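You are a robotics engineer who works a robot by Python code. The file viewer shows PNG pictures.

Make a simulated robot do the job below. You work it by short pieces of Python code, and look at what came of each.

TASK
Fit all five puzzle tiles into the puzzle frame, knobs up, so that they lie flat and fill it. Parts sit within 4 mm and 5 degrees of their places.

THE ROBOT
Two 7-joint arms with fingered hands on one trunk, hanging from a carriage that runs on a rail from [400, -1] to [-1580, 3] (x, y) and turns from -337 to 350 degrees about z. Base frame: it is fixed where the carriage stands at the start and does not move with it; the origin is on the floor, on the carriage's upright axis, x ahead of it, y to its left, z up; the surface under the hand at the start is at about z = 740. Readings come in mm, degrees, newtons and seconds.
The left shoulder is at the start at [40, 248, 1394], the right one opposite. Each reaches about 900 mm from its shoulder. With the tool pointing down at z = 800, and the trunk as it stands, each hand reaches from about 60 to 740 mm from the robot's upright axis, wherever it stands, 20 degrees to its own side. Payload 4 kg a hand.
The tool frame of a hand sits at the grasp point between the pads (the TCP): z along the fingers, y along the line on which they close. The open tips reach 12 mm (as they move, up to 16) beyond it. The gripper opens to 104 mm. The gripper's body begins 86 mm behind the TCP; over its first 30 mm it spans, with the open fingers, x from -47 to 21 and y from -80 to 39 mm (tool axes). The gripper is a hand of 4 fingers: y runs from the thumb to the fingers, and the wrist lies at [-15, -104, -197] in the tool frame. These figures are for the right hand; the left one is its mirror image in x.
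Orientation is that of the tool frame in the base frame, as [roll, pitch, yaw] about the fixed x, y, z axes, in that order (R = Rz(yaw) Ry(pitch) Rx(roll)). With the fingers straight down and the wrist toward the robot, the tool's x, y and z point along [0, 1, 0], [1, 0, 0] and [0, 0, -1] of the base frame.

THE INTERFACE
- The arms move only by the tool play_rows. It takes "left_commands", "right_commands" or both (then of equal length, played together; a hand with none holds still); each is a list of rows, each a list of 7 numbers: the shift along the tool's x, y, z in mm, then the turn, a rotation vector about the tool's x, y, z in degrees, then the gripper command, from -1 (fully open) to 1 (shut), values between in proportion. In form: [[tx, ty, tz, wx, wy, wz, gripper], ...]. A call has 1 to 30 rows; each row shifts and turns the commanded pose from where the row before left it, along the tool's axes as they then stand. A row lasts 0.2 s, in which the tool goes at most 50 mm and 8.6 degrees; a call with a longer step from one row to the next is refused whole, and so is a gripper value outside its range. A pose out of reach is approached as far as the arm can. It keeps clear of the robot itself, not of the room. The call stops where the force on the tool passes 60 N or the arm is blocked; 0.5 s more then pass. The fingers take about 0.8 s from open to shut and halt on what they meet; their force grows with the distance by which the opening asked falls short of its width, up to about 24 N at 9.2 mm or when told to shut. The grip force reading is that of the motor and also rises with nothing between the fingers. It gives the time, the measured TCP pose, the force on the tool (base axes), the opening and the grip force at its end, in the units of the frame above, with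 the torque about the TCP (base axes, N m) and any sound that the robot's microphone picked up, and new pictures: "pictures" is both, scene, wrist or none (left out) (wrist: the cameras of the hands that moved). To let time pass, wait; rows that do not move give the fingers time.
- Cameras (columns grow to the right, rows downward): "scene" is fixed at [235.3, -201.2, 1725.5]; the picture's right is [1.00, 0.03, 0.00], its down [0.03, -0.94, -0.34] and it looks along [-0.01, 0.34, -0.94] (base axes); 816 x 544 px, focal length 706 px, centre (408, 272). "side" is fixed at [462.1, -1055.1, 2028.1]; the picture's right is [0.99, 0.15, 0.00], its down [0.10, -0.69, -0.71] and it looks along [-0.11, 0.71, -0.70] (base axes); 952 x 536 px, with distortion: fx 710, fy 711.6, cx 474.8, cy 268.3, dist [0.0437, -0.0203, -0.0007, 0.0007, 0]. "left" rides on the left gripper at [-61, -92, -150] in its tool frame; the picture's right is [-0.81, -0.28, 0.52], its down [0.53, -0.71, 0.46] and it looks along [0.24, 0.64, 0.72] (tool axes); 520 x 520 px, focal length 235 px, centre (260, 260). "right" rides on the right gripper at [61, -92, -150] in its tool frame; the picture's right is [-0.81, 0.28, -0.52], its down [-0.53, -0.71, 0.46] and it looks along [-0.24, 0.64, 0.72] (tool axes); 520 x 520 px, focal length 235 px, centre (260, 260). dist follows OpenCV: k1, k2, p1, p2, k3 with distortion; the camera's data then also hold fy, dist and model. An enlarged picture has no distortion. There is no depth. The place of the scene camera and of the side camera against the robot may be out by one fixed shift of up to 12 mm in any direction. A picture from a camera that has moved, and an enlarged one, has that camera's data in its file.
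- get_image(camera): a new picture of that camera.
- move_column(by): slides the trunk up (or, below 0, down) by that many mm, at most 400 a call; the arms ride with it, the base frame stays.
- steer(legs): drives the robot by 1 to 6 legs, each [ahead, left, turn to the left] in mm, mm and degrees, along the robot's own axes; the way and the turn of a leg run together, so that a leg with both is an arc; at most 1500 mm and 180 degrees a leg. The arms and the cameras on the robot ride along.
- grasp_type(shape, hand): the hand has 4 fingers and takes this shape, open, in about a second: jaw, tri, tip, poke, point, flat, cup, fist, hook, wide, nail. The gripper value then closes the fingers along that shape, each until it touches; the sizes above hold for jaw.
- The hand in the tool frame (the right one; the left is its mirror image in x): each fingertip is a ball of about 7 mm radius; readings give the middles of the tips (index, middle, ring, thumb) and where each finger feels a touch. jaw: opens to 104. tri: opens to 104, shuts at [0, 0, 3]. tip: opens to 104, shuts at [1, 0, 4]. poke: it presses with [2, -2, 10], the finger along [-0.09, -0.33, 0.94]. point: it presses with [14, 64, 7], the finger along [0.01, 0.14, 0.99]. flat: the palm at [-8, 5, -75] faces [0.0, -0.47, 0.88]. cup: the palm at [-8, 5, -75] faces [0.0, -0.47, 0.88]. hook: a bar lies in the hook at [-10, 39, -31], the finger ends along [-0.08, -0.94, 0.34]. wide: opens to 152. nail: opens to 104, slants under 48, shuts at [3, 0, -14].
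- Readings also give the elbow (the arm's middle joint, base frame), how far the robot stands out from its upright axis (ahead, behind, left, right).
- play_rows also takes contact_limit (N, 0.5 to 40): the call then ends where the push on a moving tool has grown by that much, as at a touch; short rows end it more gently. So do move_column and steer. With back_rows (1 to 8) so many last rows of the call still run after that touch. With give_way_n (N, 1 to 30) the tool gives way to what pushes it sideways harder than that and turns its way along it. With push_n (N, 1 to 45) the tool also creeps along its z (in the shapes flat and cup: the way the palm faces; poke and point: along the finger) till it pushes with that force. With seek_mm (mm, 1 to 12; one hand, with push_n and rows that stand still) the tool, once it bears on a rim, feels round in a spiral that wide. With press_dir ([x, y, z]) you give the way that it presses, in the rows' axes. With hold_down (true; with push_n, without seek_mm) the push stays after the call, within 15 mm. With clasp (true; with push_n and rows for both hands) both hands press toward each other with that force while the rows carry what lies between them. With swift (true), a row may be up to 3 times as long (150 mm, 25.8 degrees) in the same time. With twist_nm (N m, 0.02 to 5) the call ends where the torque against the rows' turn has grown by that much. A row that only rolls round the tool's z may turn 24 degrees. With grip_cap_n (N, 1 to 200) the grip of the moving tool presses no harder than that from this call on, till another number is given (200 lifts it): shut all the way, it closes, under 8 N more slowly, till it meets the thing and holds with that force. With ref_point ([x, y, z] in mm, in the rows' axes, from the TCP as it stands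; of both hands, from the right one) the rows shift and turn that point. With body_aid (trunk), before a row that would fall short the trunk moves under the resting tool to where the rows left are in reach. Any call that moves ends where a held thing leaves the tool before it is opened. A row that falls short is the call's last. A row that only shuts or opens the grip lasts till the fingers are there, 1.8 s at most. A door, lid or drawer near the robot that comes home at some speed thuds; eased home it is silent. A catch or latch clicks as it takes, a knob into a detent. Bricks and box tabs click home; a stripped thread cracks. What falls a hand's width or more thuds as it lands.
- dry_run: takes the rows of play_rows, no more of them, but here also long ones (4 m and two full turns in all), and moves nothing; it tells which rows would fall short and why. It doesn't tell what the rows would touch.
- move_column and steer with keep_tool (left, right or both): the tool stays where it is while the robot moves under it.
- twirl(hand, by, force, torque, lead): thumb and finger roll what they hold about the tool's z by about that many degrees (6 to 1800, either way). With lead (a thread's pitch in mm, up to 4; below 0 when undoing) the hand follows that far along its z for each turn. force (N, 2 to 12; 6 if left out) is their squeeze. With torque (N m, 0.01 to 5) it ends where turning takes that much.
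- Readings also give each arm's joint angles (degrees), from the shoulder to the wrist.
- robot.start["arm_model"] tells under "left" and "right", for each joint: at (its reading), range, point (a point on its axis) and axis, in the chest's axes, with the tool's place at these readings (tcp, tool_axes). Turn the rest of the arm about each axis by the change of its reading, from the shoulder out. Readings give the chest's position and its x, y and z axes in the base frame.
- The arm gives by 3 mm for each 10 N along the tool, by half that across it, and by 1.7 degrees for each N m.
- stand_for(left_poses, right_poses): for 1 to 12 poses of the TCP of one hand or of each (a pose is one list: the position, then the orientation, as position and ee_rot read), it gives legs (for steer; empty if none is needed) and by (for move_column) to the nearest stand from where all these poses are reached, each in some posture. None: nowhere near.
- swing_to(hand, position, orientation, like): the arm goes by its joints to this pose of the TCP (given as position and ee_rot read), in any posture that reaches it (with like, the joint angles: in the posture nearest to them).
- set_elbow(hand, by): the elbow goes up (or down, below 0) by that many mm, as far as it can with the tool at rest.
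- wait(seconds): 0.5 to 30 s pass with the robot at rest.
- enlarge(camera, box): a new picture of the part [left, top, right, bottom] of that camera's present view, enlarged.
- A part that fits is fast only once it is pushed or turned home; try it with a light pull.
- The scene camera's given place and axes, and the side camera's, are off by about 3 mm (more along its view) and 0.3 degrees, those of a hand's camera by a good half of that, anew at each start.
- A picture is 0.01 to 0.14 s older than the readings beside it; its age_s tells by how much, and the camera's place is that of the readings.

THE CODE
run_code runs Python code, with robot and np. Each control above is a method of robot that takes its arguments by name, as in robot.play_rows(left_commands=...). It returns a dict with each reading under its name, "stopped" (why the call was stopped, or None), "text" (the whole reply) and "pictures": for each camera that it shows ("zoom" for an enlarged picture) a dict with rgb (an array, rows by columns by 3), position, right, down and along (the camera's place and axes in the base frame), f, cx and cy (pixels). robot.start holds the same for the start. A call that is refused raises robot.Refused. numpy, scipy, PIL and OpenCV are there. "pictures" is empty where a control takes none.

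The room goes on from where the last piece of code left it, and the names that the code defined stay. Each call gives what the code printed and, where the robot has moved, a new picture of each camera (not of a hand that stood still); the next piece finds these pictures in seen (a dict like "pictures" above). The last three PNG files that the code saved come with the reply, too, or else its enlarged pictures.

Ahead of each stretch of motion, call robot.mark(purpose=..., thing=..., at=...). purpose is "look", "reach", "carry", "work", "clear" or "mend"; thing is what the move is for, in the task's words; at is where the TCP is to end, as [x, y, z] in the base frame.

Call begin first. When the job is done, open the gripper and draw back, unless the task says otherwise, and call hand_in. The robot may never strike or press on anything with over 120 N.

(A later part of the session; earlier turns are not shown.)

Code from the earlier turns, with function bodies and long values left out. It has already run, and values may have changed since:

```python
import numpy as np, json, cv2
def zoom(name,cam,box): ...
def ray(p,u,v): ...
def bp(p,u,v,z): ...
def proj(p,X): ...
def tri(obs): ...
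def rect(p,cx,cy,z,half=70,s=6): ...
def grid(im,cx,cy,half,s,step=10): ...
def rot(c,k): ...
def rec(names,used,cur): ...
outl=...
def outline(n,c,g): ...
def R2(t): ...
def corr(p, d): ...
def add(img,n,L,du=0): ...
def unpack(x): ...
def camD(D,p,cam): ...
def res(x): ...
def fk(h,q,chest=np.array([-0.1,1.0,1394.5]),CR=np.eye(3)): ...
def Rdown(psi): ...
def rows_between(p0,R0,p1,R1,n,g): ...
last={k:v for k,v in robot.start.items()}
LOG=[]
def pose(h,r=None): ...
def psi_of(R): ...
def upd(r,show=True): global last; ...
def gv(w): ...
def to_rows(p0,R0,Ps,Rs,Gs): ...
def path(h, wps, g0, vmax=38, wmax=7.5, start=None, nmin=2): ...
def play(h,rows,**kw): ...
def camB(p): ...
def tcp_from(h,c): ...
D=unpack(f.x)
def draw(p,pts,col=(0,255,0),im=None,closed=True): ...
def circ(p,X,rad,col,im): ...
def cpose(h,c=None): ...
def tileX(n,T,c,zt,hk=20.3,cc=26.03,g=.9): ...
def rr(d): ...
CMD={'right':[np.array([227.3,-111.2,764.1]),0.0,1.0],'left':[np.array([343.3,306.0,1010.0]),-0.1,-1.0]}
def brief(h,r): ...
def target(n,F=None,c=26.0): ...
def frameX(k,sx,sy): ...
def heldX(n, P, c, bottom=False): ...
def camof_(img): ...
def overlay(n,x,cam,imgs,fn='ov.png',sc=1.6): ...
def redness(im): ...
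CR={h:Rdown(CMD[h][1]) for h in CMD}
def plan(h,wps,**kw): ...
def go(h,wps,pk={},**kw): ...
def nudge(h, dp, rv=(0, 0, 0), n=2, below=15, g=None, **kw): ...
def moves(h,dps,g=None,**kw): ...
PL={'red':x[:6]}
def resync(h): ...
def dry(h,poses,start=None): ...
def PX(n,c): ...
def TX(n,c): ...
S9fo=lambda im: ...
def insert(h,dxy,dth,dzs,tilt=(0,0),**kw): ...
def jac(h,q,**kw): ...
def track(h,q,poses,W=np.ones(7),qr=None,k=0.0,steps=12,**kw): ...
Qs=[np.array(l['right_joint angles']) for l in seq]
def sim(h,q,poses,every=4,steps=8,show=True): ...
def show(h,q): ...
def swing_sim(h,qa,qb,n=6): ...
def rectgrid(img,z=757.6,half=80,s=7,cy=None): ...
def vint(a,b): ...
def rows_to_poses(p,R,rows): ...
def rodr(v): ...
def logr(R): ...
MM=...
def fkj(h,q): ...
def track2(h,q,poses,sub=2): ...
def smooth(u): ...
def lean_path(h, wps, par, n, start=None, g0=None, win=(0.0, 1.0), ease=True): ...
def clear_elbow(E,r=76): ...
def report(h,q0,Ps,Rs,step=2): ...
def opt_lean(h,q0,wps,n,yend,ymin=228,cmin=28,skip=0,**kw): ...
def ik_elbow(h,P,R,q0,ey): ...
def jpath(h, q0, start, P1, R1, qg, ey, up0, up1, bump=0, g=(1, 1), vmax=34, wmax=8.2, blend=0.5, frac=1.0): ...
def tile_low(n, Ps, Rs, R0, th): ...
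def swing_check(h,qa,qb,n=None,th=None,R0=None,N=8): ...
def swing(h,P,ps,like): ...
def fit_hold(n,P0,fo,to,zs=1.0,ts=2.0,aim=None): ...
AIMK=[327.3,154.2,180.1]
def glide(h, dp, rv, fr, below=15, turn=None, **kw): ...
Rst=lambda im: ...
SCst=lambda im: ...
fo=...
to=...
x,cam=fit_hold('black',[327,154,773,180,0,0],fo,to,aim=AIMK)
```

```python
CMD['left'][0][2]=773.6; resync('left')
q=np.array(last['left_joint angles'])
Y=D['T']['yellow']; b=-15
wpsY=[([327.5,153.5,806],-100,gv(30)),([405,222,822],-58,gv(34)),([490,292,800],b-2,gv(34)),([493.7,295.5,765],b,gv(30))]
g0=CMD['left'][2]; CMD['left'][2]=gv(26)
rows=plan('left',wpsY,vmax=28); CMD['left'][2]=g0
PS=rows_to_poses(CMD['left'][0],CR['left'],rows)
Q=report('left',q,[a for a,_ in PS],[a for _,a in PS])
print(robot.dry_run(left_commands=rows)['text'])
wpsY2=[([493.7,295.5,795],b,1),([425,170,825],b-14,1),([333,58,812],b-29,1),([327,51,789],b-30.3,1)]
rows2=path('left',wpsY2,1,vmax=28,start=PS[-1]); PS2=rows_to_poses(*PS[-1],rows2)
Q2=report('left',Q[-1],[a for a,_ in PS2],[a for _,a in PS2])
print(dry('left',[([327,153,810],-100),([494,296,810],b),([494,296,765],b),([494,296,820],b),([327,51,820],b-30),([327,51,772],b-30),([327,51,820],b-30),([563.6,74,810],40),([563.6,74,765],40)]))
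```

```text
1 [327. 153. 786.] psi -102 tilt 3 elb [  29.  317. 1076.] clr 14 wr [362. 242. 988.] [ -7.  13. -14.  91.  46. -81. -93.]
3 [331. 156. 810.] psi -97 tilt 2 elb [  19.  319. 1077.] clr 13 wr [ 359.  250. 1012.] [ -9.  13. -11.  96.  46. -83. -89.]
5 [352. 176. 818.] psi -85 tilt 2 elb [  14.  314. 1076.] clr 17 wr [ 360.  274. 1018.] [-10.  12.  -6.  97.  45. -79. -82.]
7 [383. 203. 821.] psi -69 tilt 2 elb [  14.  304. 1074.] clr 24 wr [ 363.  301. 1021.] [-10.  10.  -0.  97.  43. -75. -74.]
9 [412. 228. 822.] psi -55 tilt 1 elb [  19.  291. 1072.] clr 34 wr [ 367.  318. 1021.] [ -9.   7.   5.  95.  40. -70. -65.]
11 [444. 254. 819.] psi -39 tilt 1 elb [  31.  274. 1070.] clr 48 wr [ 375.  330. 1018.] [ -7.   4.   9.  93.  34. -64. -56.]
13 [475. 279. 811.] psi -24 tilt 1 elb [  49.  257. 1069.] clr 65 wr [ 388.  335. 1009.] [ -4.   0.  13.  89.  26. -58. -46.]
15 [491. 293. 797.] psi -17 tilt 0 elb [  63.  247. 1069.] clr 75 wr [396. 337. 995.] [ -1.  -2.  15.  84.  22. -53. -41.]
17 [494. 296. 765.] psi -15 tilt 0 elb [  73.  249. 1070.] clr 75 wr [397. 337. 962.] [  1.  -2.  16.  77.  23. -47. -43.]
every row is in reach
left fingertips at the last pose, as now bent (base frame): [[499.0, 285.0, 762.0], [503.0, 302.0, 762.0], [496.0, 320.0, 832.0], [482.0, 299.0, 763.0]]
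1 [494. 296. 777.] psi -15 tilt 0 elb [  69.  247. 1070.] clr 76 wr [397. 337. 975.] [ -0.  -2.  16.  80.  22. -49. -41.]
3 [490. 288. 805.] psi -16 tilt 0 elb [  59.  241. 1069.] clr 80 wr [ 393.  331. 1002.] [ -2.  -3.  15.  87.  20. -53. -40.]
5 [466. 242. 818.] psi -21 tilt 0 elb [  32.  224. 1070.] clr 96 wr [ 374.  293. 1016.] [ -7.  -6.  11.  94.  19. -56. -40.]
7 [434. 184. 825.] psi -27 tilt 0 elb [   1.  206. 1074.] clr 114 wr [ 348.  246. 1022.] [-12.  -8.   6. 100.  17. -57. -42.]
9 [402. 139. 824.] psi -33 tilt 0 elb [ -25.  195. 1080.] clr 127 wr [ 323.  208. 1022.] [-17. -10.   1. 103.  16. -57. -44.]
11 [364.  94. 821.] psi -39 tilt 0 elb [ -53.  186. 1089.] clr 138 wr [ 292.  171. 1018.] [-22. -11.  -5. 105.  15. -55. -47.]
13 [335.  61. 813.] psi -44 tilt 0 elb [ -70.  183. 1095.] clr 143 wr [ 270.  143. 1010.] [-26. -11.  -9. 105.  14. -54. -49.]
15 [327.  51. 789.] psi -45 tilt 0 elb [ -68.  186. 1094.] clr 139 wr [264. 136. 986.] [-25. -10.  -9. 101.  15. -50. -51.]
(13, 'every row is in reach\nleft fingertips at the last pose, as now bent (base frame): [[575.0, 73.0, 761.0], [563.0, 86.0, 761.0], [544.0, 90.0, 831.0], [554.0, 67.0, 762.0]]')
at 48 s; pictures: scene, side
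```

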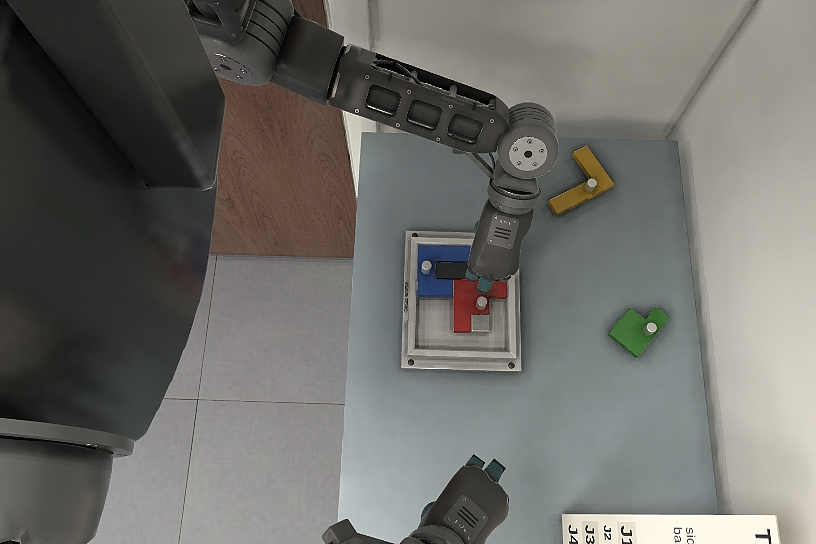

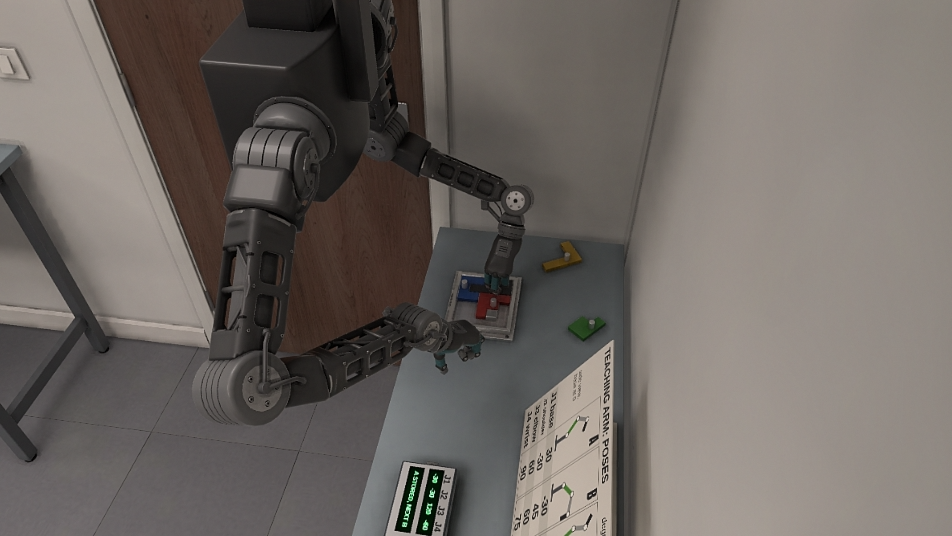

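```python
robot.mark(purpose='clear',thing='black puzzle tile',at=[328,154,806])
r=moves('left',[[0,0,0.3]],g=[gv(26)])
r=go('left',[([328,154,806],-99,gv(30))],dict(vmax=14))
show('left',np.array(last['left_joint angles']))
zoom('sc21','scene',[394,222,530,312]); zoom('R21','right',[95,80,240,225])
```

```text
stopped: None | t 48.9
  left_position [326.6, 152.6, 774.6]
  left_ee_rot [-177.1, 0.4, -12.0]
  left_force [0.0, 0.1, -0.1]
  left_wrist_torque [0.0, -0.01, -0.01]
  left_width 25.7
  left_finger_force 0.1
  left_shape tri
  left_fingertips [[-8.4, 19.8, 3.3], [8.4, 20.2, 3.1], [25.5, -7.4, -56.9], [-0.9, -21.0, 3.0]]
  left_touch [None, [10.5, 43.7, -7.7], None, None]
  left_joint angles [-6.9, 13.2, -14.0, 88.4, 46.0, -80.2, -95.0]
  left_elbow [31.7, 315.3, 1075.4]
  left joints allow a turn about the tool's z of [170.0, -60.0]
  stands out [408.0, 94.0, 382.0, 605.0]
cmd [array([326.895, 152.771, 773.9  ]), np.float64(-102.02445376784601), 0.5]
stopped: None | t 50.0
  left_position [326.7, 151.6, 806.7]
  left_ee_rot [-179.7, 0.3, -9.0]
  left_force [0.4, -0.9, 0.0]
  left_wrist_torque [0.05, 0.01, 0.02]
  left_width 27.7
  left_finger_force 0.1
  left_shape tri
  left_fingertips [[-9.1, 22.9, 4.1], [8.7, 21.3, 4.2], [24.4, -6.4, -56.2], [0.2, -22.4, 2.5]]
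  left_joint angles [-9.0, 14.0, -11.5, 94.8, 48.6, -82.7, -91.2]
  left_elbow [23.3, 322.6, 1074.1]
  left joints allow a turn about the tool's z of [180.0, -60.0]
  stands out [404.0, 94.0, 386.0, 605.0]
  tcp [327. 155. 807.] psi -99 tilt 1 elbow [  20.  322. 1077.] wrist [ 359.  254. 1005.] q [ -9.  14. -12.  95.  49. -83. -91.]
sc21 (544, 816, 3) {'position': array([ 235.3, -201.2, 1725.5]), 'right': array([1.  , 0.03, 0.  ]), 'down': array([ 0.028, -0.94 , -0.34 ]), 'along': array([-0.01 ,  0.34 , -0.941]), 'f': 4232.9, 'cx': 84.0, 'cy': 302.0, 'age_s': 0.097}
R21 (520, 520, 3) {'position': array([ 179.7, -201.9, 1030.5]), 'right': array([ 0.802, -0.312,  0.509]), 'down': array([-0.058, -0.889, -0.454]), 'along': array([ 0.594,  0.334, -0.732]), 'f': 841.5, 'cx': 591.7, 'cy': 645.5, 'age_s': 0.028}
at 50 s; pictures: scene, left, side, sc21.png, R21.png
```

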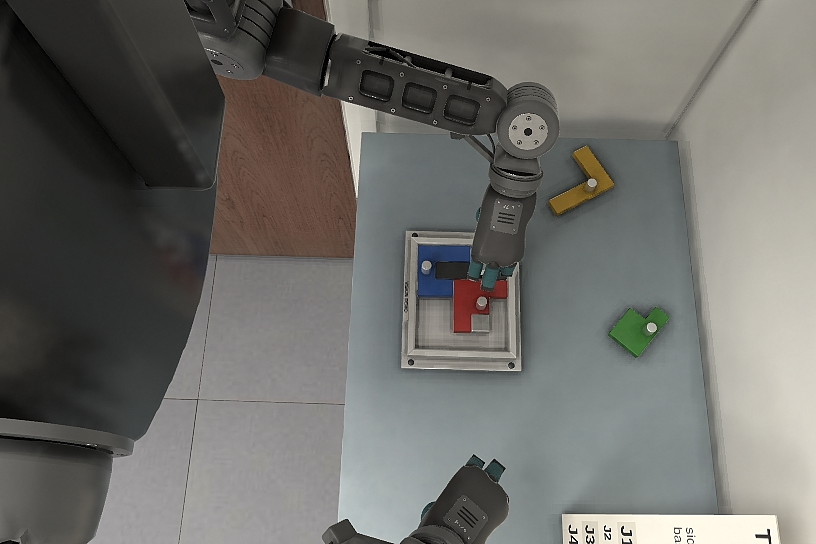

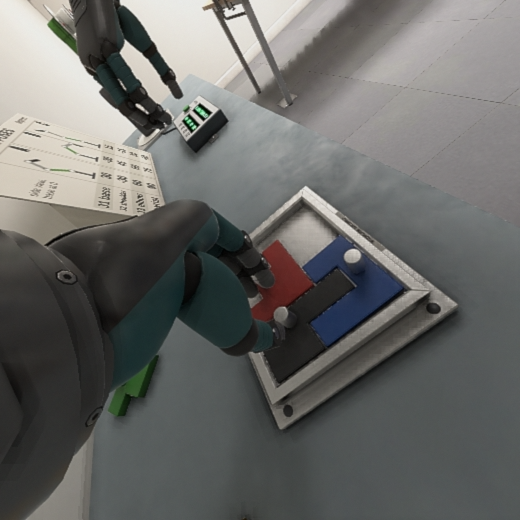

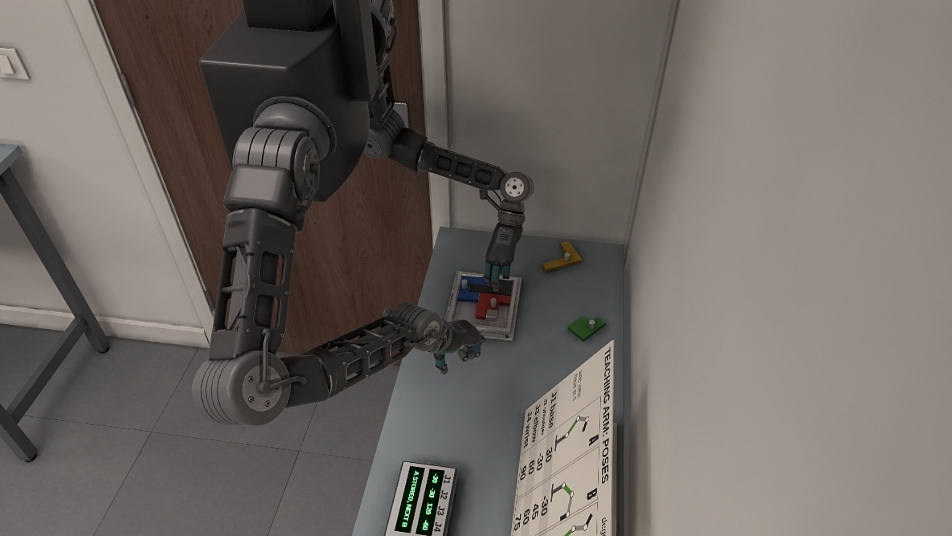

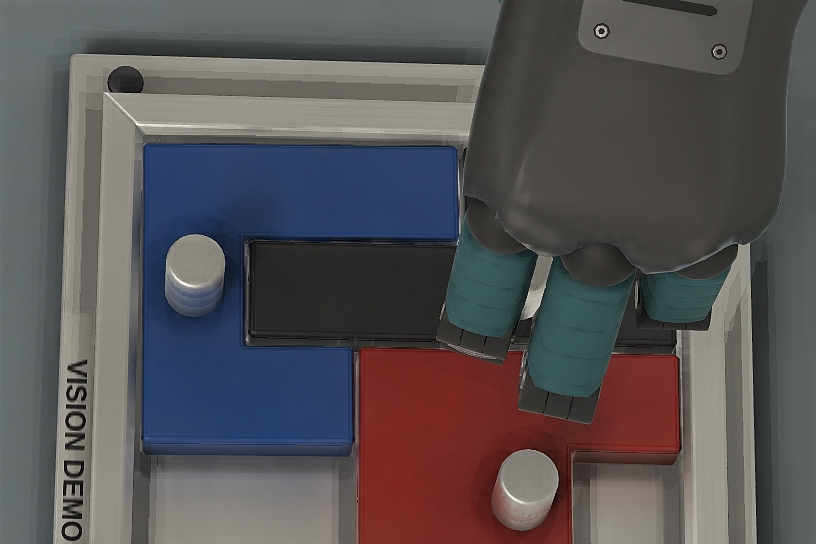

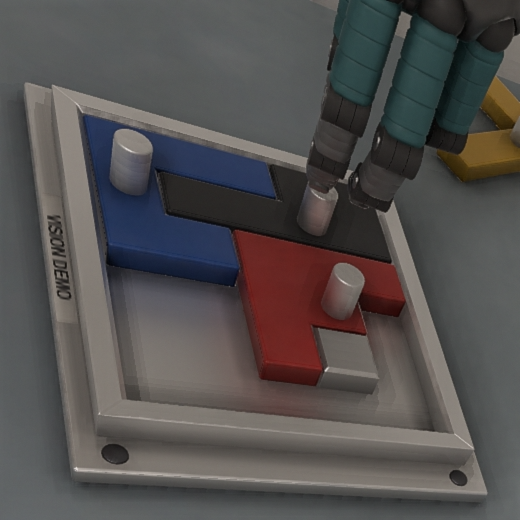

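```python
q=np.array(last['left_joint angles'])
wpsY=[([405,222,820],-57,gv(34)),([490,292,800],b-2,gv(34)),([493.7,295.5,765],b,gv(30))]
rows=plan('left',wpsY,vmax=28); PS=rows_to_poses(CMD['left'][0],CR['left'],rows)
Q=report('left',q,[a for a,_ in PS],[a for _,a in PS],3)
robot.mark(purpose='reach',thing='yellow puzzle tile',at=[493.7,295.5,765])
r=go('left',wpsY,dict(vmax=28))
zoom('L22','left',[190,220,370,400]); zoom('sc22','scene',[394,222,530,312])
```

```text
1 [333. 158. 808.] psi -96 tilt 0 elb [  19.  321. 1077.] clr 12 wr [ 359.  260. 1005.] [ -9.  14. -10.  95.  49. -82. -90.]
4 [367. 189. 817.] psi -77 tilt 0 elb [  11.  311. 1076.] clr 19 wr [ 358.  294. 1014.] [-11.  11.  -3.  96.  47. -76. -80.]
7 [406. 223. 820.] psi -57 tilt 0 elb [  13.  294. 1073.] clr 32 wr [ 361.  318. 1017.] [-10.   7.   4.  96.  42. -69. -68.]
10 [456. 264. 815.] psi -33 tilt 0 elb [  35.  267. 1069.] clr 55 wr [ 377.  333. 1012.] [ -6.   2.  11.  91.  32. -60. -52.]
13 [491. 293. 798.] psi -17 tilt 0 elb [  62.  247. 1069.] clr 75 wr [395. 337. 995.] [ -1.  -2.  15.  85.  22. -53. -41.]
15 [494. 296. 765.] psi -15 tilt 0 elb [  73.  249. 1070.] clr 75 wr [397. 337. 962.] [  1.  -2.  16.  77.  23. -47. -43.]
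stopped: None | t 53.5
  left_position [493.2, 295.3, 767.4]
  left_ee_rot [-179.7, -0.3, 74.7]
  left_force [-0.7, 0.0, 0.4]
  left_wrist_torque [0.0, 0.02, -0.01]
  left_width 29.8
  left_finger_force 0.1
  left_shape tri
  left_fingertips [[-9.1, 22.9, 4.1], [8.7, 21.3, 4.2], [24.4, -6.4, -56.2], [-0.1, -23.7, 3.2]]
  left_joint angles [-1.4, 12.4, -0.7, 77.7, 27.7, -41.8, -25.4]
  left_elbow [60.1, 319.0, 1076.5]
  left joints allow a turn about the tool's z of [90.0, -30.0]
  stands out [555.0, 94.0, 387.0, 605.0]
L22 (520, 520, 3) {'position': array([389.3, 260.3, 918. ]), 'right': array([-0.48 , -0.707, -0.519]), 'down': array([-0.55 ,  0.704, -0.45 ]), 'along': array([ 0.683,  0.069, -0.727]), 'f': 677.9, 'cx': 202.2, 'cy': 115.6, 'age_s': 0.029}
sc22 (544, 816, 3) {'position': array([ 235.3, -201.2, 1725.5]), 'right': array([1.  , 0.03, 0.  ]), 'down': array([ 0.028, -0.94 , -0.34 ]), 'along': array([-0.01 ,  0.34 , -0.941]), 'f': 4232.9, 'cx': 84.0, 'cy': 302.0, 'age_s': 0.103}
at 54 s; pictures: scene, left, side, L22.png, sc22.png
```

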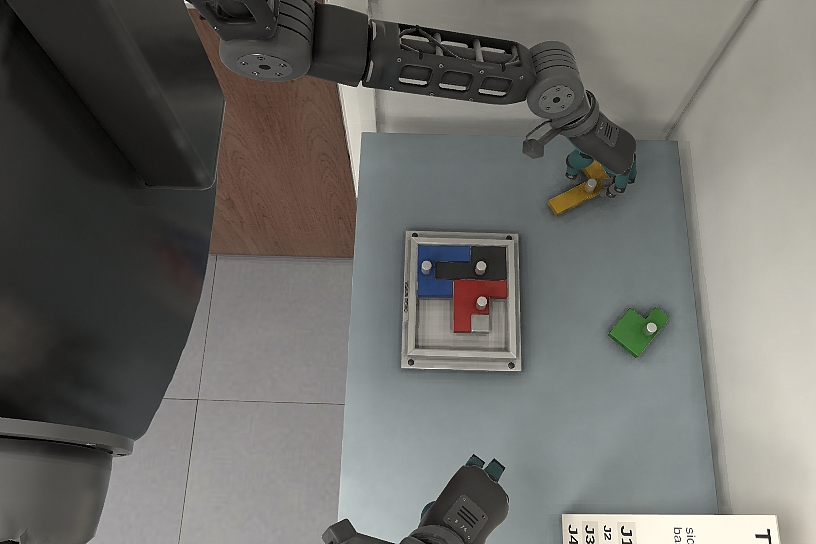

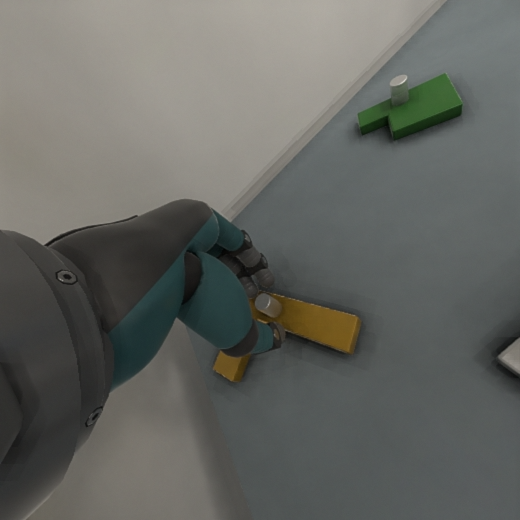

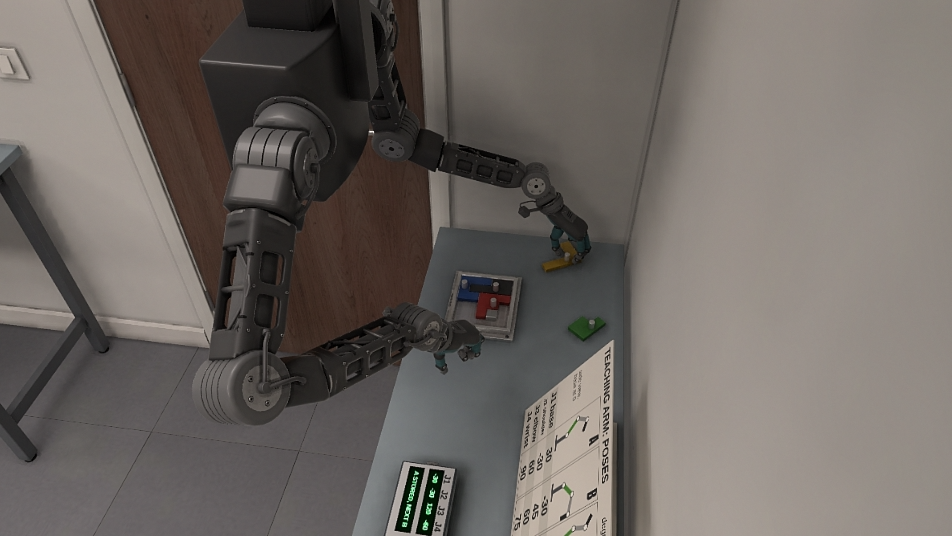

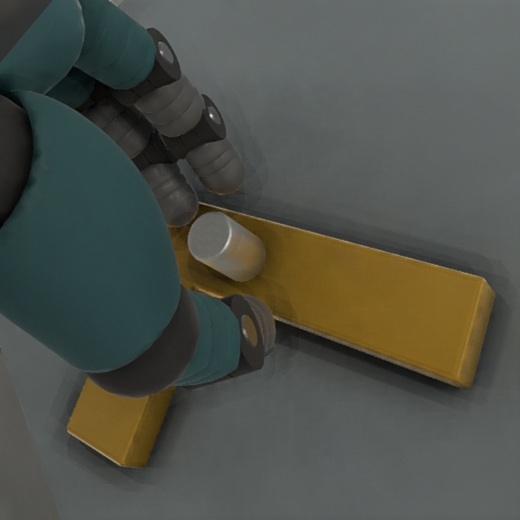

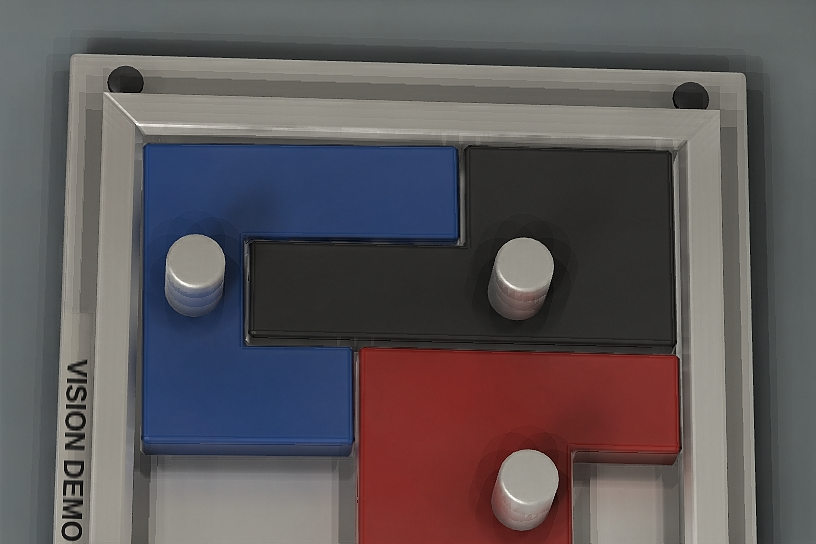

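```python
LQ=[]
for l in LOG:
    q=np.array(l['left_joint angles'])
    if not LQ or np.abs(q-LQ[-1]).max()>1: LQ.append(q)
def nullv(h,q):
    p,R,J,pts=fkj(h,q); n=np.linalg.svd(J)[2][-1]
    dy=(fkj(h,q+n*.1)[3][3]-pts[3])[1]/.1*(1 if h=='left' else -1)
    return n*np.sign(dy),abs(dy),pts
def swivel(h,q):
    p,R,J,pts=fkj(h,q); S_,E,W=pts[1],pts[3],pts[5]; a=(W-S_)/np.linalg.norm(W-S_)
    e=E-S_-a*((E-S_)@a); d=np.array([0,0,-1.])-a*(-a[2]); d/=np.linalg.norm(d)
    return np.degrees(np.arctan2(np.cross(d,e)@a,d@e))*(1 if h=='left' else -1)
mid=MM['left']['lim'].mean(1); half=np.diff(MM['left']['lim'])[:,0]/2
for h,QQ in (('left',LQ),('right',Qs[::3]+[np.array(last['right_joint angles'])])):
  for q in QQ:
    n,dy,pts=nullv(h,q)
    print(h,q,'E',pts[3].round(0),'sw',round(swivel(h,q)),'n',n.round(2),'to start',round(n@(MM[h]['at']-q),1),'to mid',round(1e3*n@((mid-q)/half**2),2))
print(robot.start['text'])
```

```text
left [-33.6  21.3  10.7 141.5  18.1 -71.2  10.7] E [-101.  372. 1128.] sw 32 n [-0.14  0.69 -0.12  0.    0.09  0.2   0.66] to start -0.1 to mid 3.9
left [-27.4   5.6  -9.5 109.8 -36.9 -81.   91.9] E [ -82.  276. 1093.] sw 1 n [ 0.1   0.6  -0.4   0.    0.37 -0.34  0.46] to start -19.5 to mid 2.1
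left [-23.2  12.8 -16.1  99.8 -32.6 -79.2 102.6] E [ -58.  313. 1090.] sw 11 n [ 0.16  0.55 -0.48  0.    0.4  -0.29  0.45] to start -33.5 to mid 1.45
left [-27.   15.  -14.8 118.9 -30.7 -92.   94.7] E [ -77.  326. 1100.] sw 11 n [ 0.16  0.59 -0.36  0.    0.4  -0.29  0.49] to start -34.4 to mid 1.39
left [ -9.5   6.9  -4.5 103.1  43.1 -97.9 -95.6] E [  17.  286. 1071.] sw 9 n [ 0.04  0.55 -0.41  0.    0.5   0.35  0.38] to start 38.1 to mid 7.39
left [ -6.9  13.3 -12.9  90.   47.8 -82.1 -95. ] E [  32.  317. 1076.] sw 18 n [ 0.12  0.51 -0.51  0.    0.48  0.36  0.33] to start 13.2 to mid 6.07
left [ -6.9  13.2 -14.   88.4  46.  -80.2 -95.1] E [  31.  316. 1076.] sw 18 n [ 0.13  0.5  -0.52  0.    0.47  0.35  0.34] to start 13.4 to mid 5.96
left [ -9.   14.  -11.5  94.8  48.6 -82.7 -91.2] E [  20.  322. 1077.] sw 19 n [ 0.11  0.53 -0.49  0.    0.46  0.38  0.34] to start 14.9 to mid 6.33
left [ -1.4  12.4  -0.7  77.7  27.7 -41.8 -25.4] E [  63.  319. 1077.] sw 19 n [ 0.01  0.49 -0.57  0.    0.15  0.21  0.6 ] to start 11.7 to mid 4.4
right [ 12.9  15.8 -32.2 107.7  -0.4 -79.1  35.5] E [ 136. -320. 1092.] sw 23 n [ 0.32  0.5  -0.47  0.    0.34 -0.    0.56] to start -0.0 to mid 2.69
right [-27.8  25.6 -43.2 105.9 -39.6 -49.5  69.5] E [ -81. -368. 1117.] sw -7 n [ 0.41  0.4  -0.55  0.    0.09 -0.32  0.51] to start 2.4 to mid 0.98
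right [ -3.9   2.  -54.5  82.  -29.6 -47.5  48.9] E [  36. -234. 1069.] sw -3 n [ 0.42  0.3  -0.57  0.    0.21 -0.24  0.56] to start 4.4 to mid 1.17
right [ -3.    2.6 -55.1  82.1 -27.2 -46.8  46.3] E [  40. -237. 1069.] sw -2 n [ 0.42  0.29 -0.57  0.    0.19 -0.22  0.58] to start 3.2 to mid 1.12
right [ 13.3   9.3 -75.4  85.1  16.3 -42.9  -0.6] E [ 122. -270. 1080.] sw 23 n [ 0.48  0.12 -0.57  0.    0.06  0.13  0.64] to start -6.8 to mid 0.61
right [ 15.1  11.2 -78.7  82.2  20.2 -33.6  -5.7] E [ 130. -281. 1083.] sw 28 n [ 0.44  0.09 -0.55  0.   -0.08  0.14  0.69] to start -2.8 to mid 0.29
right [  0.1  63.6 -55.6 124.4  22.3 -33.2  17.3] E [  58. -527. 1228.] sw 78 n [ 0.55  0.17 -0.63  0.   -0.22  0.11  0.47] to start -6.9 to mid 0.58
time_s: 0.0
left_position: [343.1, 305.8, 1010.2]
left_ee_rot: [180.0, -0.1, 89.9]
left_force: [-0.6, -0.4, 0.0]
left_wrist_torque: [0.0, 0.01, 0.0]
left_width: 103.5
left_finger_force: 0.1
left_shape: jaw
left_fingertips: [[-5.2, 58.3, 3.0], [11.3, 59.6, 4.3], [28.5, 60.5, 0.4], [-0.1, -59.3, 2.2]]
left_joint angles: [-33.6, 21.3, 10.7, 141.5, 18.1, -71.2, 10.7]
left_elbow: [-100.0, 370.5, 1128.4]
right_position: [519.1, -108.4, 982.9]
right_ee_rot: [-179.9, 0.0, 90.0]
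right_force: [-0.5, -0.2, -0.1]
right_wrist_torque: [-0.03, 0.03, 0.02]
right_width: 103.5
right_finger_force: 0.1
right_shape: jaw
right_fingertips: [[6.2, 58.3, 3.2], [-10.9, 59.6, 3.8], [-27.8, 58.8, 0.2], [-0.2, -59.1, 1.8]]
right_joint angles: [12.9, 15.8, -32.1, 107.7, -0.4, -79.1, 35.5]
right_elbow: [133.7, -322.1, 1091.1]
trunk travel left (down, up): [-516.0, 247.0]
robot x, y, heading: [-0.1, -1.9, 0.1]
stands out: [595.0, 166.0, 440.0, 393.0]
chest position: [-0.1, 1.0, 1394.5]
chest axes: [[1.0, 0.0, 0.0], [0.0, 1.0, 0.0], [0.0, 0.0, 1.0]]
at 54 s; pictures: none, as the robot has not moved
```

```python
r=moves('left',[[0.1,-0.7,-0.8],[0,0,0]],g=[gv(24),1],grip_cap_n=10)
zoom('L23','left',[190,220,370,400]); zoom('sc23','scene',[514,135,650,225])
```

```text
stopped: None | t 55.4
  left_position [493.1, 294.7, 765.1]
  left_ee_rot [-179.7, -0.3, 74.7]
  left_force [0.6, 0.4, 0.3]
  left_wrist_torque [-0.01, 0.04, -0.02]
  left_width 4.9
  left_finger_force 7.3
  left_shape tri
  left_fingertips [[-9.1, 10.1, 4.0], [8.5, 7.5, 3.7], [25.2, -7.3, -59.7], [0.1, -11.4, 2.8]]
  left_touch [[-6.2, 6.4, 3.6], [5.5, 3.8, 4.4], None, [-0.2, -5.2, 2.6]]
  left_joint angles [-1.4, 12.3, -0.7, 77.3, 27.7, -41.6, -25.5]
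  left_elbow [60.1, 319.0, 1076.5]
  left joints allow a turn about the tool's z of [90.0, -30.0]
  stands out [544.0, 94.0, 386.0, 605.0]
cmd [array([493.8, 294.8, 764.2]), -15, 1]
L23 (520, 520, 3) {'position': array([387.7, 259.8, 916.2]), 'right': array([-0.48 , -0.706, -0.521]), 'down': array([-0.549,  0.705, -0.448]), 'along': array([ 0.684,  0.071, -0.726]), 'f': 677.9, 'cx': 202.2, 'cy': 115.6, 'age_s': 0.04}
sc23 (544, 816, 3) {'position': array([ 235.3, -201.2, 1725.5]), 'right': array([1.  , 0.03, 0.  ]), 'down': array([ 0.028, -0.94 , -0.34 ]), 'along': array([-0.01 ,  0.34 , -0.941]), 'f': 4232.9, 'cx': -636.0, 'cy': 824.0, 'age_s': 0.081}
at 55 s; pictures: scene, left, side, L23.png, sc23.png
```

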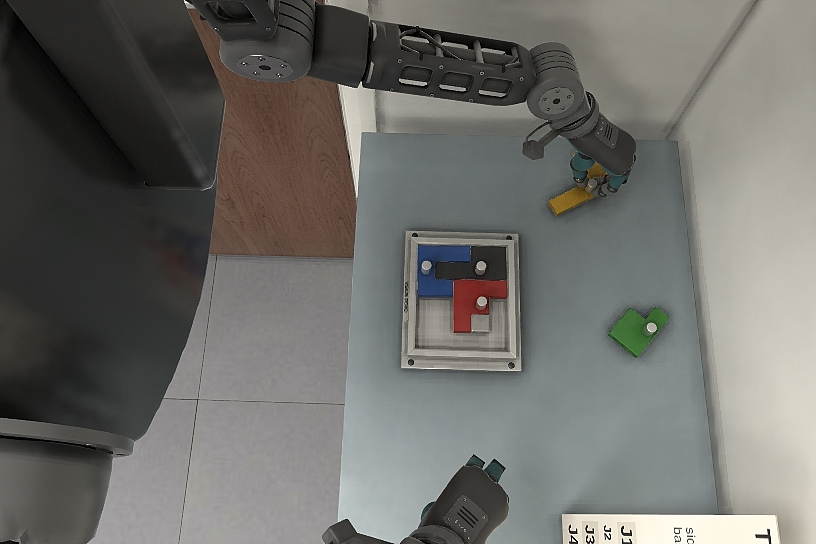

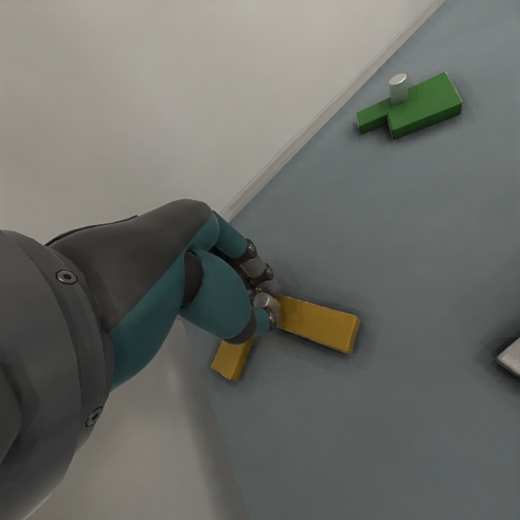

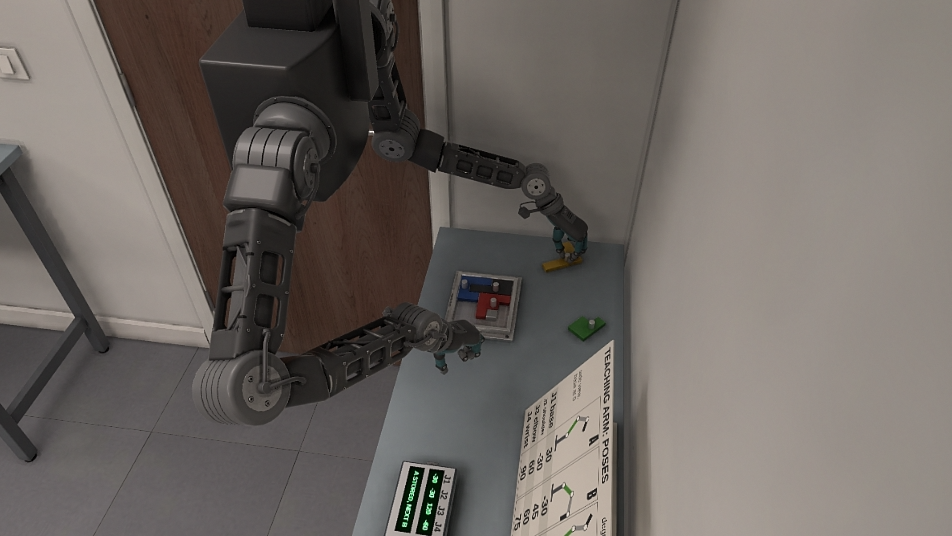

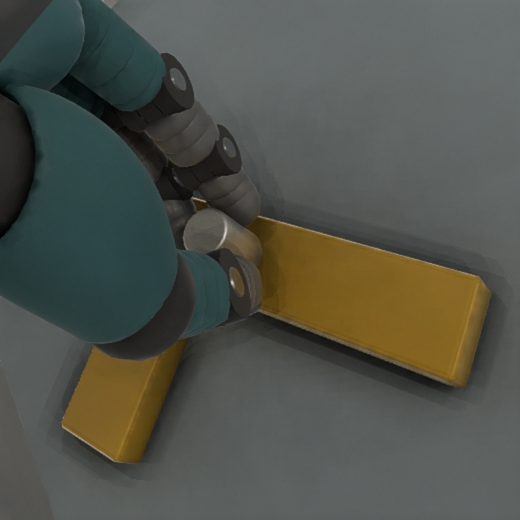

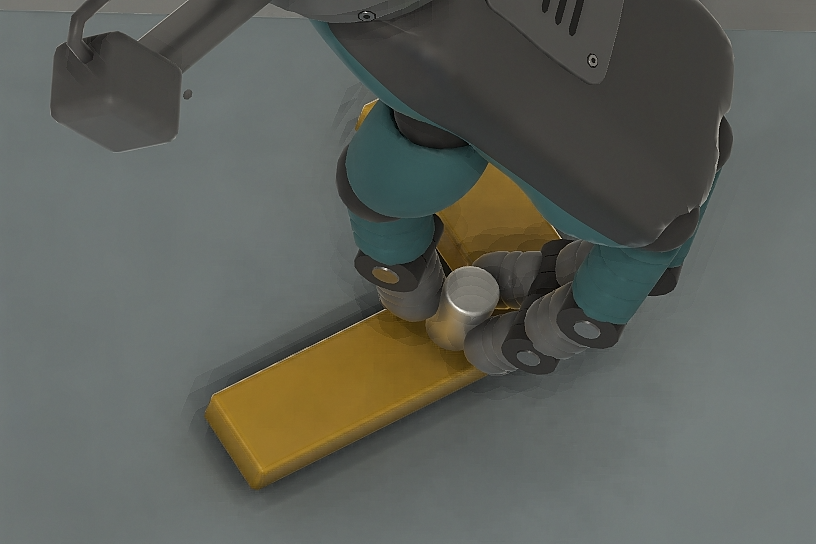

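```python
resync('left')
robot.mark(purpose='carry',thing='yellow puzzle tile',at=[327,51,772])
r=go('left',[([492,293,793],-15.5,1),([455,225,820],-24,1),([385,125,826],-36,1)],dict(vmax=28))
zoom('L24','left',[190,220,370,400]); zoom('sc24','scene',[430,230,600,345]); zoom('R24','right',[130,60,290,220])
```

```text
stopped: None | t 57.9
  left_position [385.8, 122.9, 828.6]
  left_ee_rot [179.8, 0.1, 54.3]
  left_force [-0.2, -0.1, -1.1]
  left_wrist_torque [-0.02, 0.02, -0.03]
  left_width 5.8
  left_finger_force 9.9
  left_shape tri
  left_fingertips [[-9.1, 10.1, 4.0], [9.7, 6.3, 3.6], [26.3, -4.4, -65.5], [0.0, -11.1, 2.8]]
  left_touch [[-5.9, 6.0, 3.8], [5.2, 3.8, 3.0], None, [0.1, -6.6, 2.8]]
  left_joint angles [-16.3, 12.1, -16.7, 105.4, 19.4, -50.9, -21.6]
  left_elbow [-19.3, 306.7, 1080.6]
  left joints allow a turn about the tool's z of [210.0, -30.0]
  stands out [439.0, 94.0, 373.0, 605.0]
L24 (520, 520, 3) {'position': array([274.7, 128.3, 978.1]), 'right': array([-0.696, -0.499, -0.517]), 'down': array([-0.267,  0.848, -0.459]), 'along': array([ 0.667, -0.181, -0.723]), 'f': 677.9, 'cx': 202.2, 'cy': 115.6, 'age_s': 0.033}
sc24 (544, 816, 3) {'position': array([ 235.3, -201.2, 1725.5]), 'right': array([1.  , 0.03, 0.  ]), 'down': array([ 0.028, -0.94 , -0.34 ]), 'along': array([-0.01 ,  0.34 , -0.941]), 'f': 3337.3, 'cx': -98.2, 'cy': 198.7, 'age_s': 0.107}
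R24 (520, 520, 3) {'position': array([ 179.3, -201.7, 1030.4]), 'right': array([ 0.802, -0.312,  0.508]), 'down': array([-0.058, -0.889, -0.454]), 'along': array([ 0.594,  0.334, -0.732]), 'f': 762.6, 'cx': 422.5, 'cy': 650.0, 'age_s': 0.038}
at 58 s; pictures: scene, left, side, L24.png, sc24.png, R24.png
```

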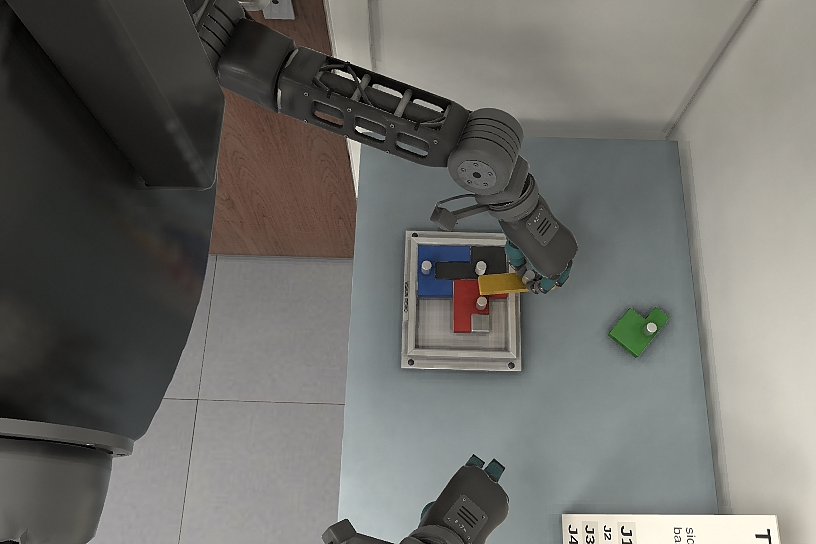

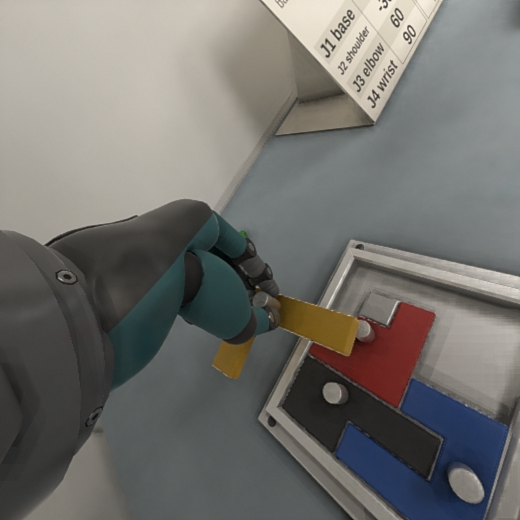

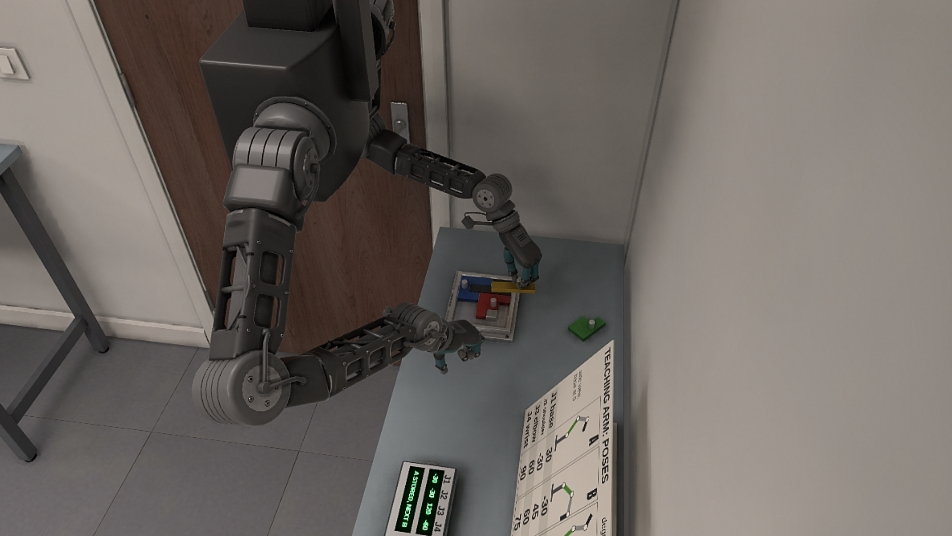

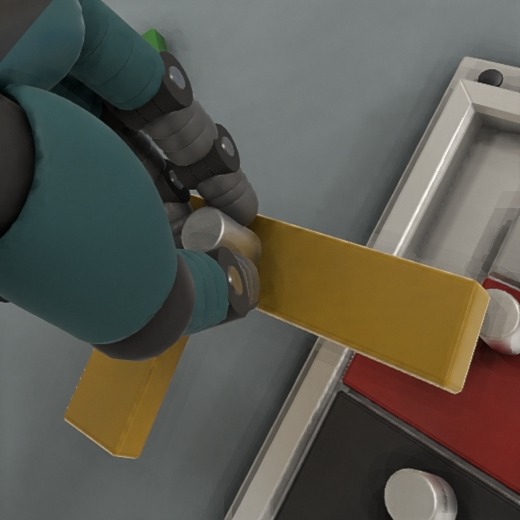

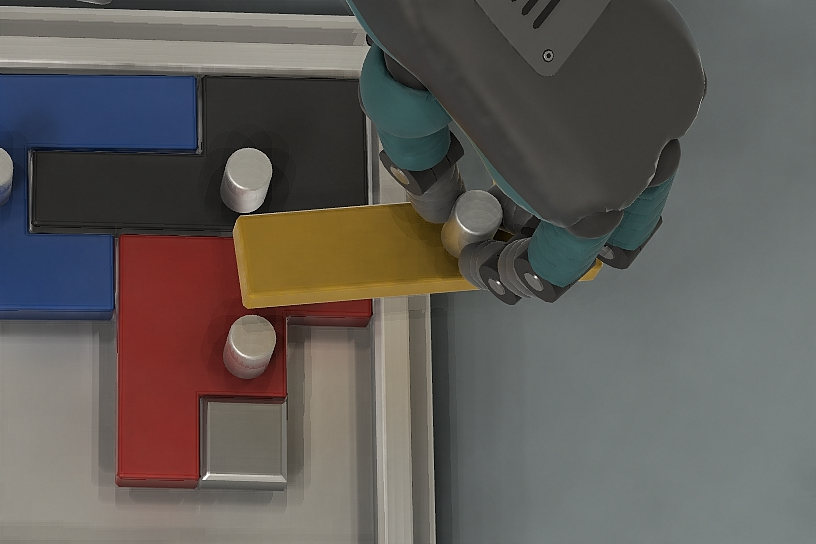

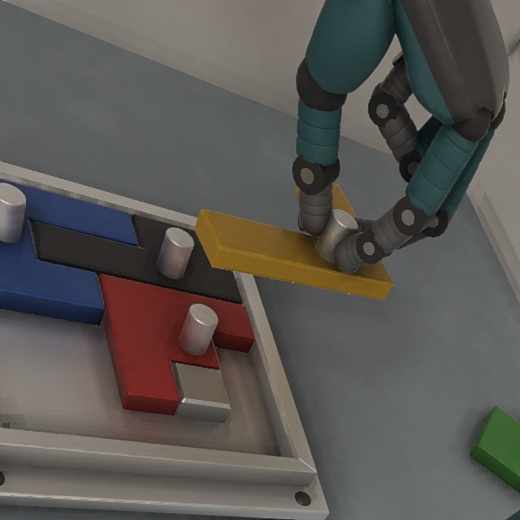

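```python
to=[('sc22',c,0,uv) for c,uv in {(4,1):(249,242),(4,2):(247,336),(2,1):(467,244),(2,0):(467,147),(0,0):(673,151),(0,2):(677,346),'k':(524,263)}.items()]
x,_=fit_hold('black',[327,154,757.6,180,0,0],SCst('sc22'),to,zs=.3,ts=.1); PL['black']=x[:6]
fo=[('L24',frameX('o',1,-1),(461,81)),('L24',frameX('s',1,-1),(491,78)),('L24',PX('black','k'),(409,494)),('R24',PX('red','k'),(203,315)),('R24',PX('black','k'),(179,238)),('R24',frameX('o',1,-1),(316,473)),('R24',frameX('s',1,-1),(302,498)),('sc24',PX('red','k'),(253,336)),('sc24',PX('black','k'),(249,167))]
to=[('L24',(0,0),0,(474,281)),('L24',(0,1),0,(448,388)),('L24',(4,3),0,(65,415)),('L24',(3,3),0,(113,453)),('L24','k',0,(203,228)),('L24',(0,0),1,(490,294)),('L24',(0,1),1,(460,391)),
('sc24',(0,1),0,(239,215)),('sc24',(0,0),0,(249,295)),('sc24','k',0,(479,211)),('sc24',(4,0),0,(603,263)),
('R24',(0,1),0,(201,209)),('R24',(0,0),0,(219,243)),('R24',(4,0),0,(393,283)),('R24',(0,0),1,(211,268)),('R24',(4,0),1,(387,300)),('R24','k',0,(343,220))]
x,cam=fit_hold('yellow',[385,124,812,8,0,0],fo,to,zs=2)
xY=x.copy()
```

```text
tile [326.978 155.039 757.652 180.156  -0.005  -0.02 ] +- [0.223 0.242 0.302 0.217 0.099 0.101]
cam [ 0.     0.    -0.     0.     0.     0.     0.047  0.14   0.     0.     0.     0.     0.     0.     0.     0.   ]
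res static [ 0.5 -0.2  0.6  0.2  0.3  0.1 -1.5  0.3]
res tile [ 1.5 -0.7  2.  -0.6 -0.5  1.4 -0.8 -0.4 -1.   0.2 -0.8 -0.5  0.4  1.2]
to go: dx,dy,dth [ 0.248  0.068 -0.319]
tile [385.344 122.803 813.746   7.181  -1.644   1.527] +- [0.223 0.262 0.484 0.202 0.59  0.391]
cam [ 0.542  0.447 -0.563 -0.074 -0.035 -0.122  0.006  0.327  0.     0.     0.867 -0.881 -0.135  0.136  0.114  0.043]
res static [-0.4 -2.7 -0.7  1.4  1.4  0.3  0.2 -0.4  0.7  0.1  0.1 -0.7  0.1  0.6 -0.6 -0.5  0.3  1.8]
res tile [ 2.4  0.1 -1.9 -2.4 -1.3 -0.   1.4  0.  -0.2  0.9  0.  -0.1 -0.2  0.8 -0.3  0.1  0.6 -0.5 -0.2 -0.3  0.3  1.2 -0.5 -0.3 -0.1  2.3  0.4 -0.2 -0.3  0.  -2.6
  0.1  0.9 -1.4]
to go: dx,dy,dth [-58.413 -71.695  -7.344]
at 58 s; pictures: none, as the robot has not moved
```

```python
def glide2(h,dp,rv,lat,ver,below=15,**kw):
    p,ps,g=CMD[h]; R=CR[h]; piv=p-np.array([0,0,below]); Ps=[];Rs=[]
    for b,a in zip(lat,ver):
        Q=rodr(np.radians(rv)*b)
        Ps.append(piv+Q@(p-piv)+np.array([dp[0]*b,dp[1]*b,dp[2]*a])); Rs.append(Q@R)
    r=robot.play_rows(**{h+'_commands':to_rows(p,R,Ps,Rs,[g]*len(Ps))},**kw); upd(r,False)
    CMD[h]=[Ps[-1],psi_of(Rs[-1]),g]; CR[h]=Rs[-1]; brief(h,r); print('cmd',CMD[h]); return r
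AIMY=[327.5,50.8,-0.16]
r=glide2('left',[-57.5,-73.4,-39],[1.3,-1.4,-7.35],[.12,.36,.62,.83,.95,1,1,1,1],[0,.02,.07,.17,.34,.56,.78,.93,1])
zoom('L25','left',[190,220,370,400]); zoom('sc25','scene',[394,290,530,380]); zoom('R25','right',[95,80,240,225])
```

```text
stopped: None | t 60.2
  left_position [327.3, 50.7, 789.7]
  left_ee_rot [179.6, -1.6, 47.1]
  left_force [-0.7, 0.6, -1.9]
  left_wrist_torque [0.0, 0.03, -0.01]
  left_width 5.4
  left_finger_force 9.8
  left_shape tri
  left_fingertips [[-9.1, 10.1, 4.0], [10.3, 7.1, 4.5], [26.3, -4.4, -65.5], [0.0, -11.1, 2.8]]
  left_touch [[-5.9, 7.7, 3.5], [4.6, 5.0, 3.0], None, [-0.2, -5.4, 3.1]]
  left_joint angles [-17.9, 13.0, -29.5, 101.2, 10.3, -42.6, -16.2]
  left_elbow [-33.8, 301.5, 1080.5]
  left joints allow a turn about the tool's z of [230.0, -20.0]
  stands out [381.0, 105.0, 378.0, 605.0]
cmd [array([327.113,  51.284, 786.992]), np.float64(-43.35476742552814), 1]
L25 (520, 520, 3) {'position': array([216.1,  67.3, 936.7]), 'right': array([-0.742, -0.396, -0.541]), 'down': array([-0.147,  0.884, -0.444]), 'along': array([ 0.654, -0.25 , -0.714]), 'f': 677.9, 'cx': 202.2, 'cy': 115.6, 'age_s': 0.026}
sc25 (544, 816, 3) {'position': array([ 235.3, -201.2, 1725.5]), 'right': array([1.  , 0.03, 0.  ]), 'down': array([ 0.028, -0.94 , -0.34 ]), 'along': array([-0.01 ,  0.34 , -0.941]), 'f': 4232.9, 'cx': 84.0, 'cy': -106.0, 'age_s': 0.067}
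R25 (520, 520, 3) {'position': array([ 179.4, -201.8, 1030.4]), 'right': array([ 0.802, -0.312,  0.509]), 'down': array([-0.058, -0.889, -0.454]), 'along': array([ 0.594,  0.334, -0.732]), 'f': 841.5, 'cx': 591.7, 'cy': 645.5, 'age_s': 0.031}
at 60 s; pictures: scene, left, side, L25.png, sc25.png, R25.png
```

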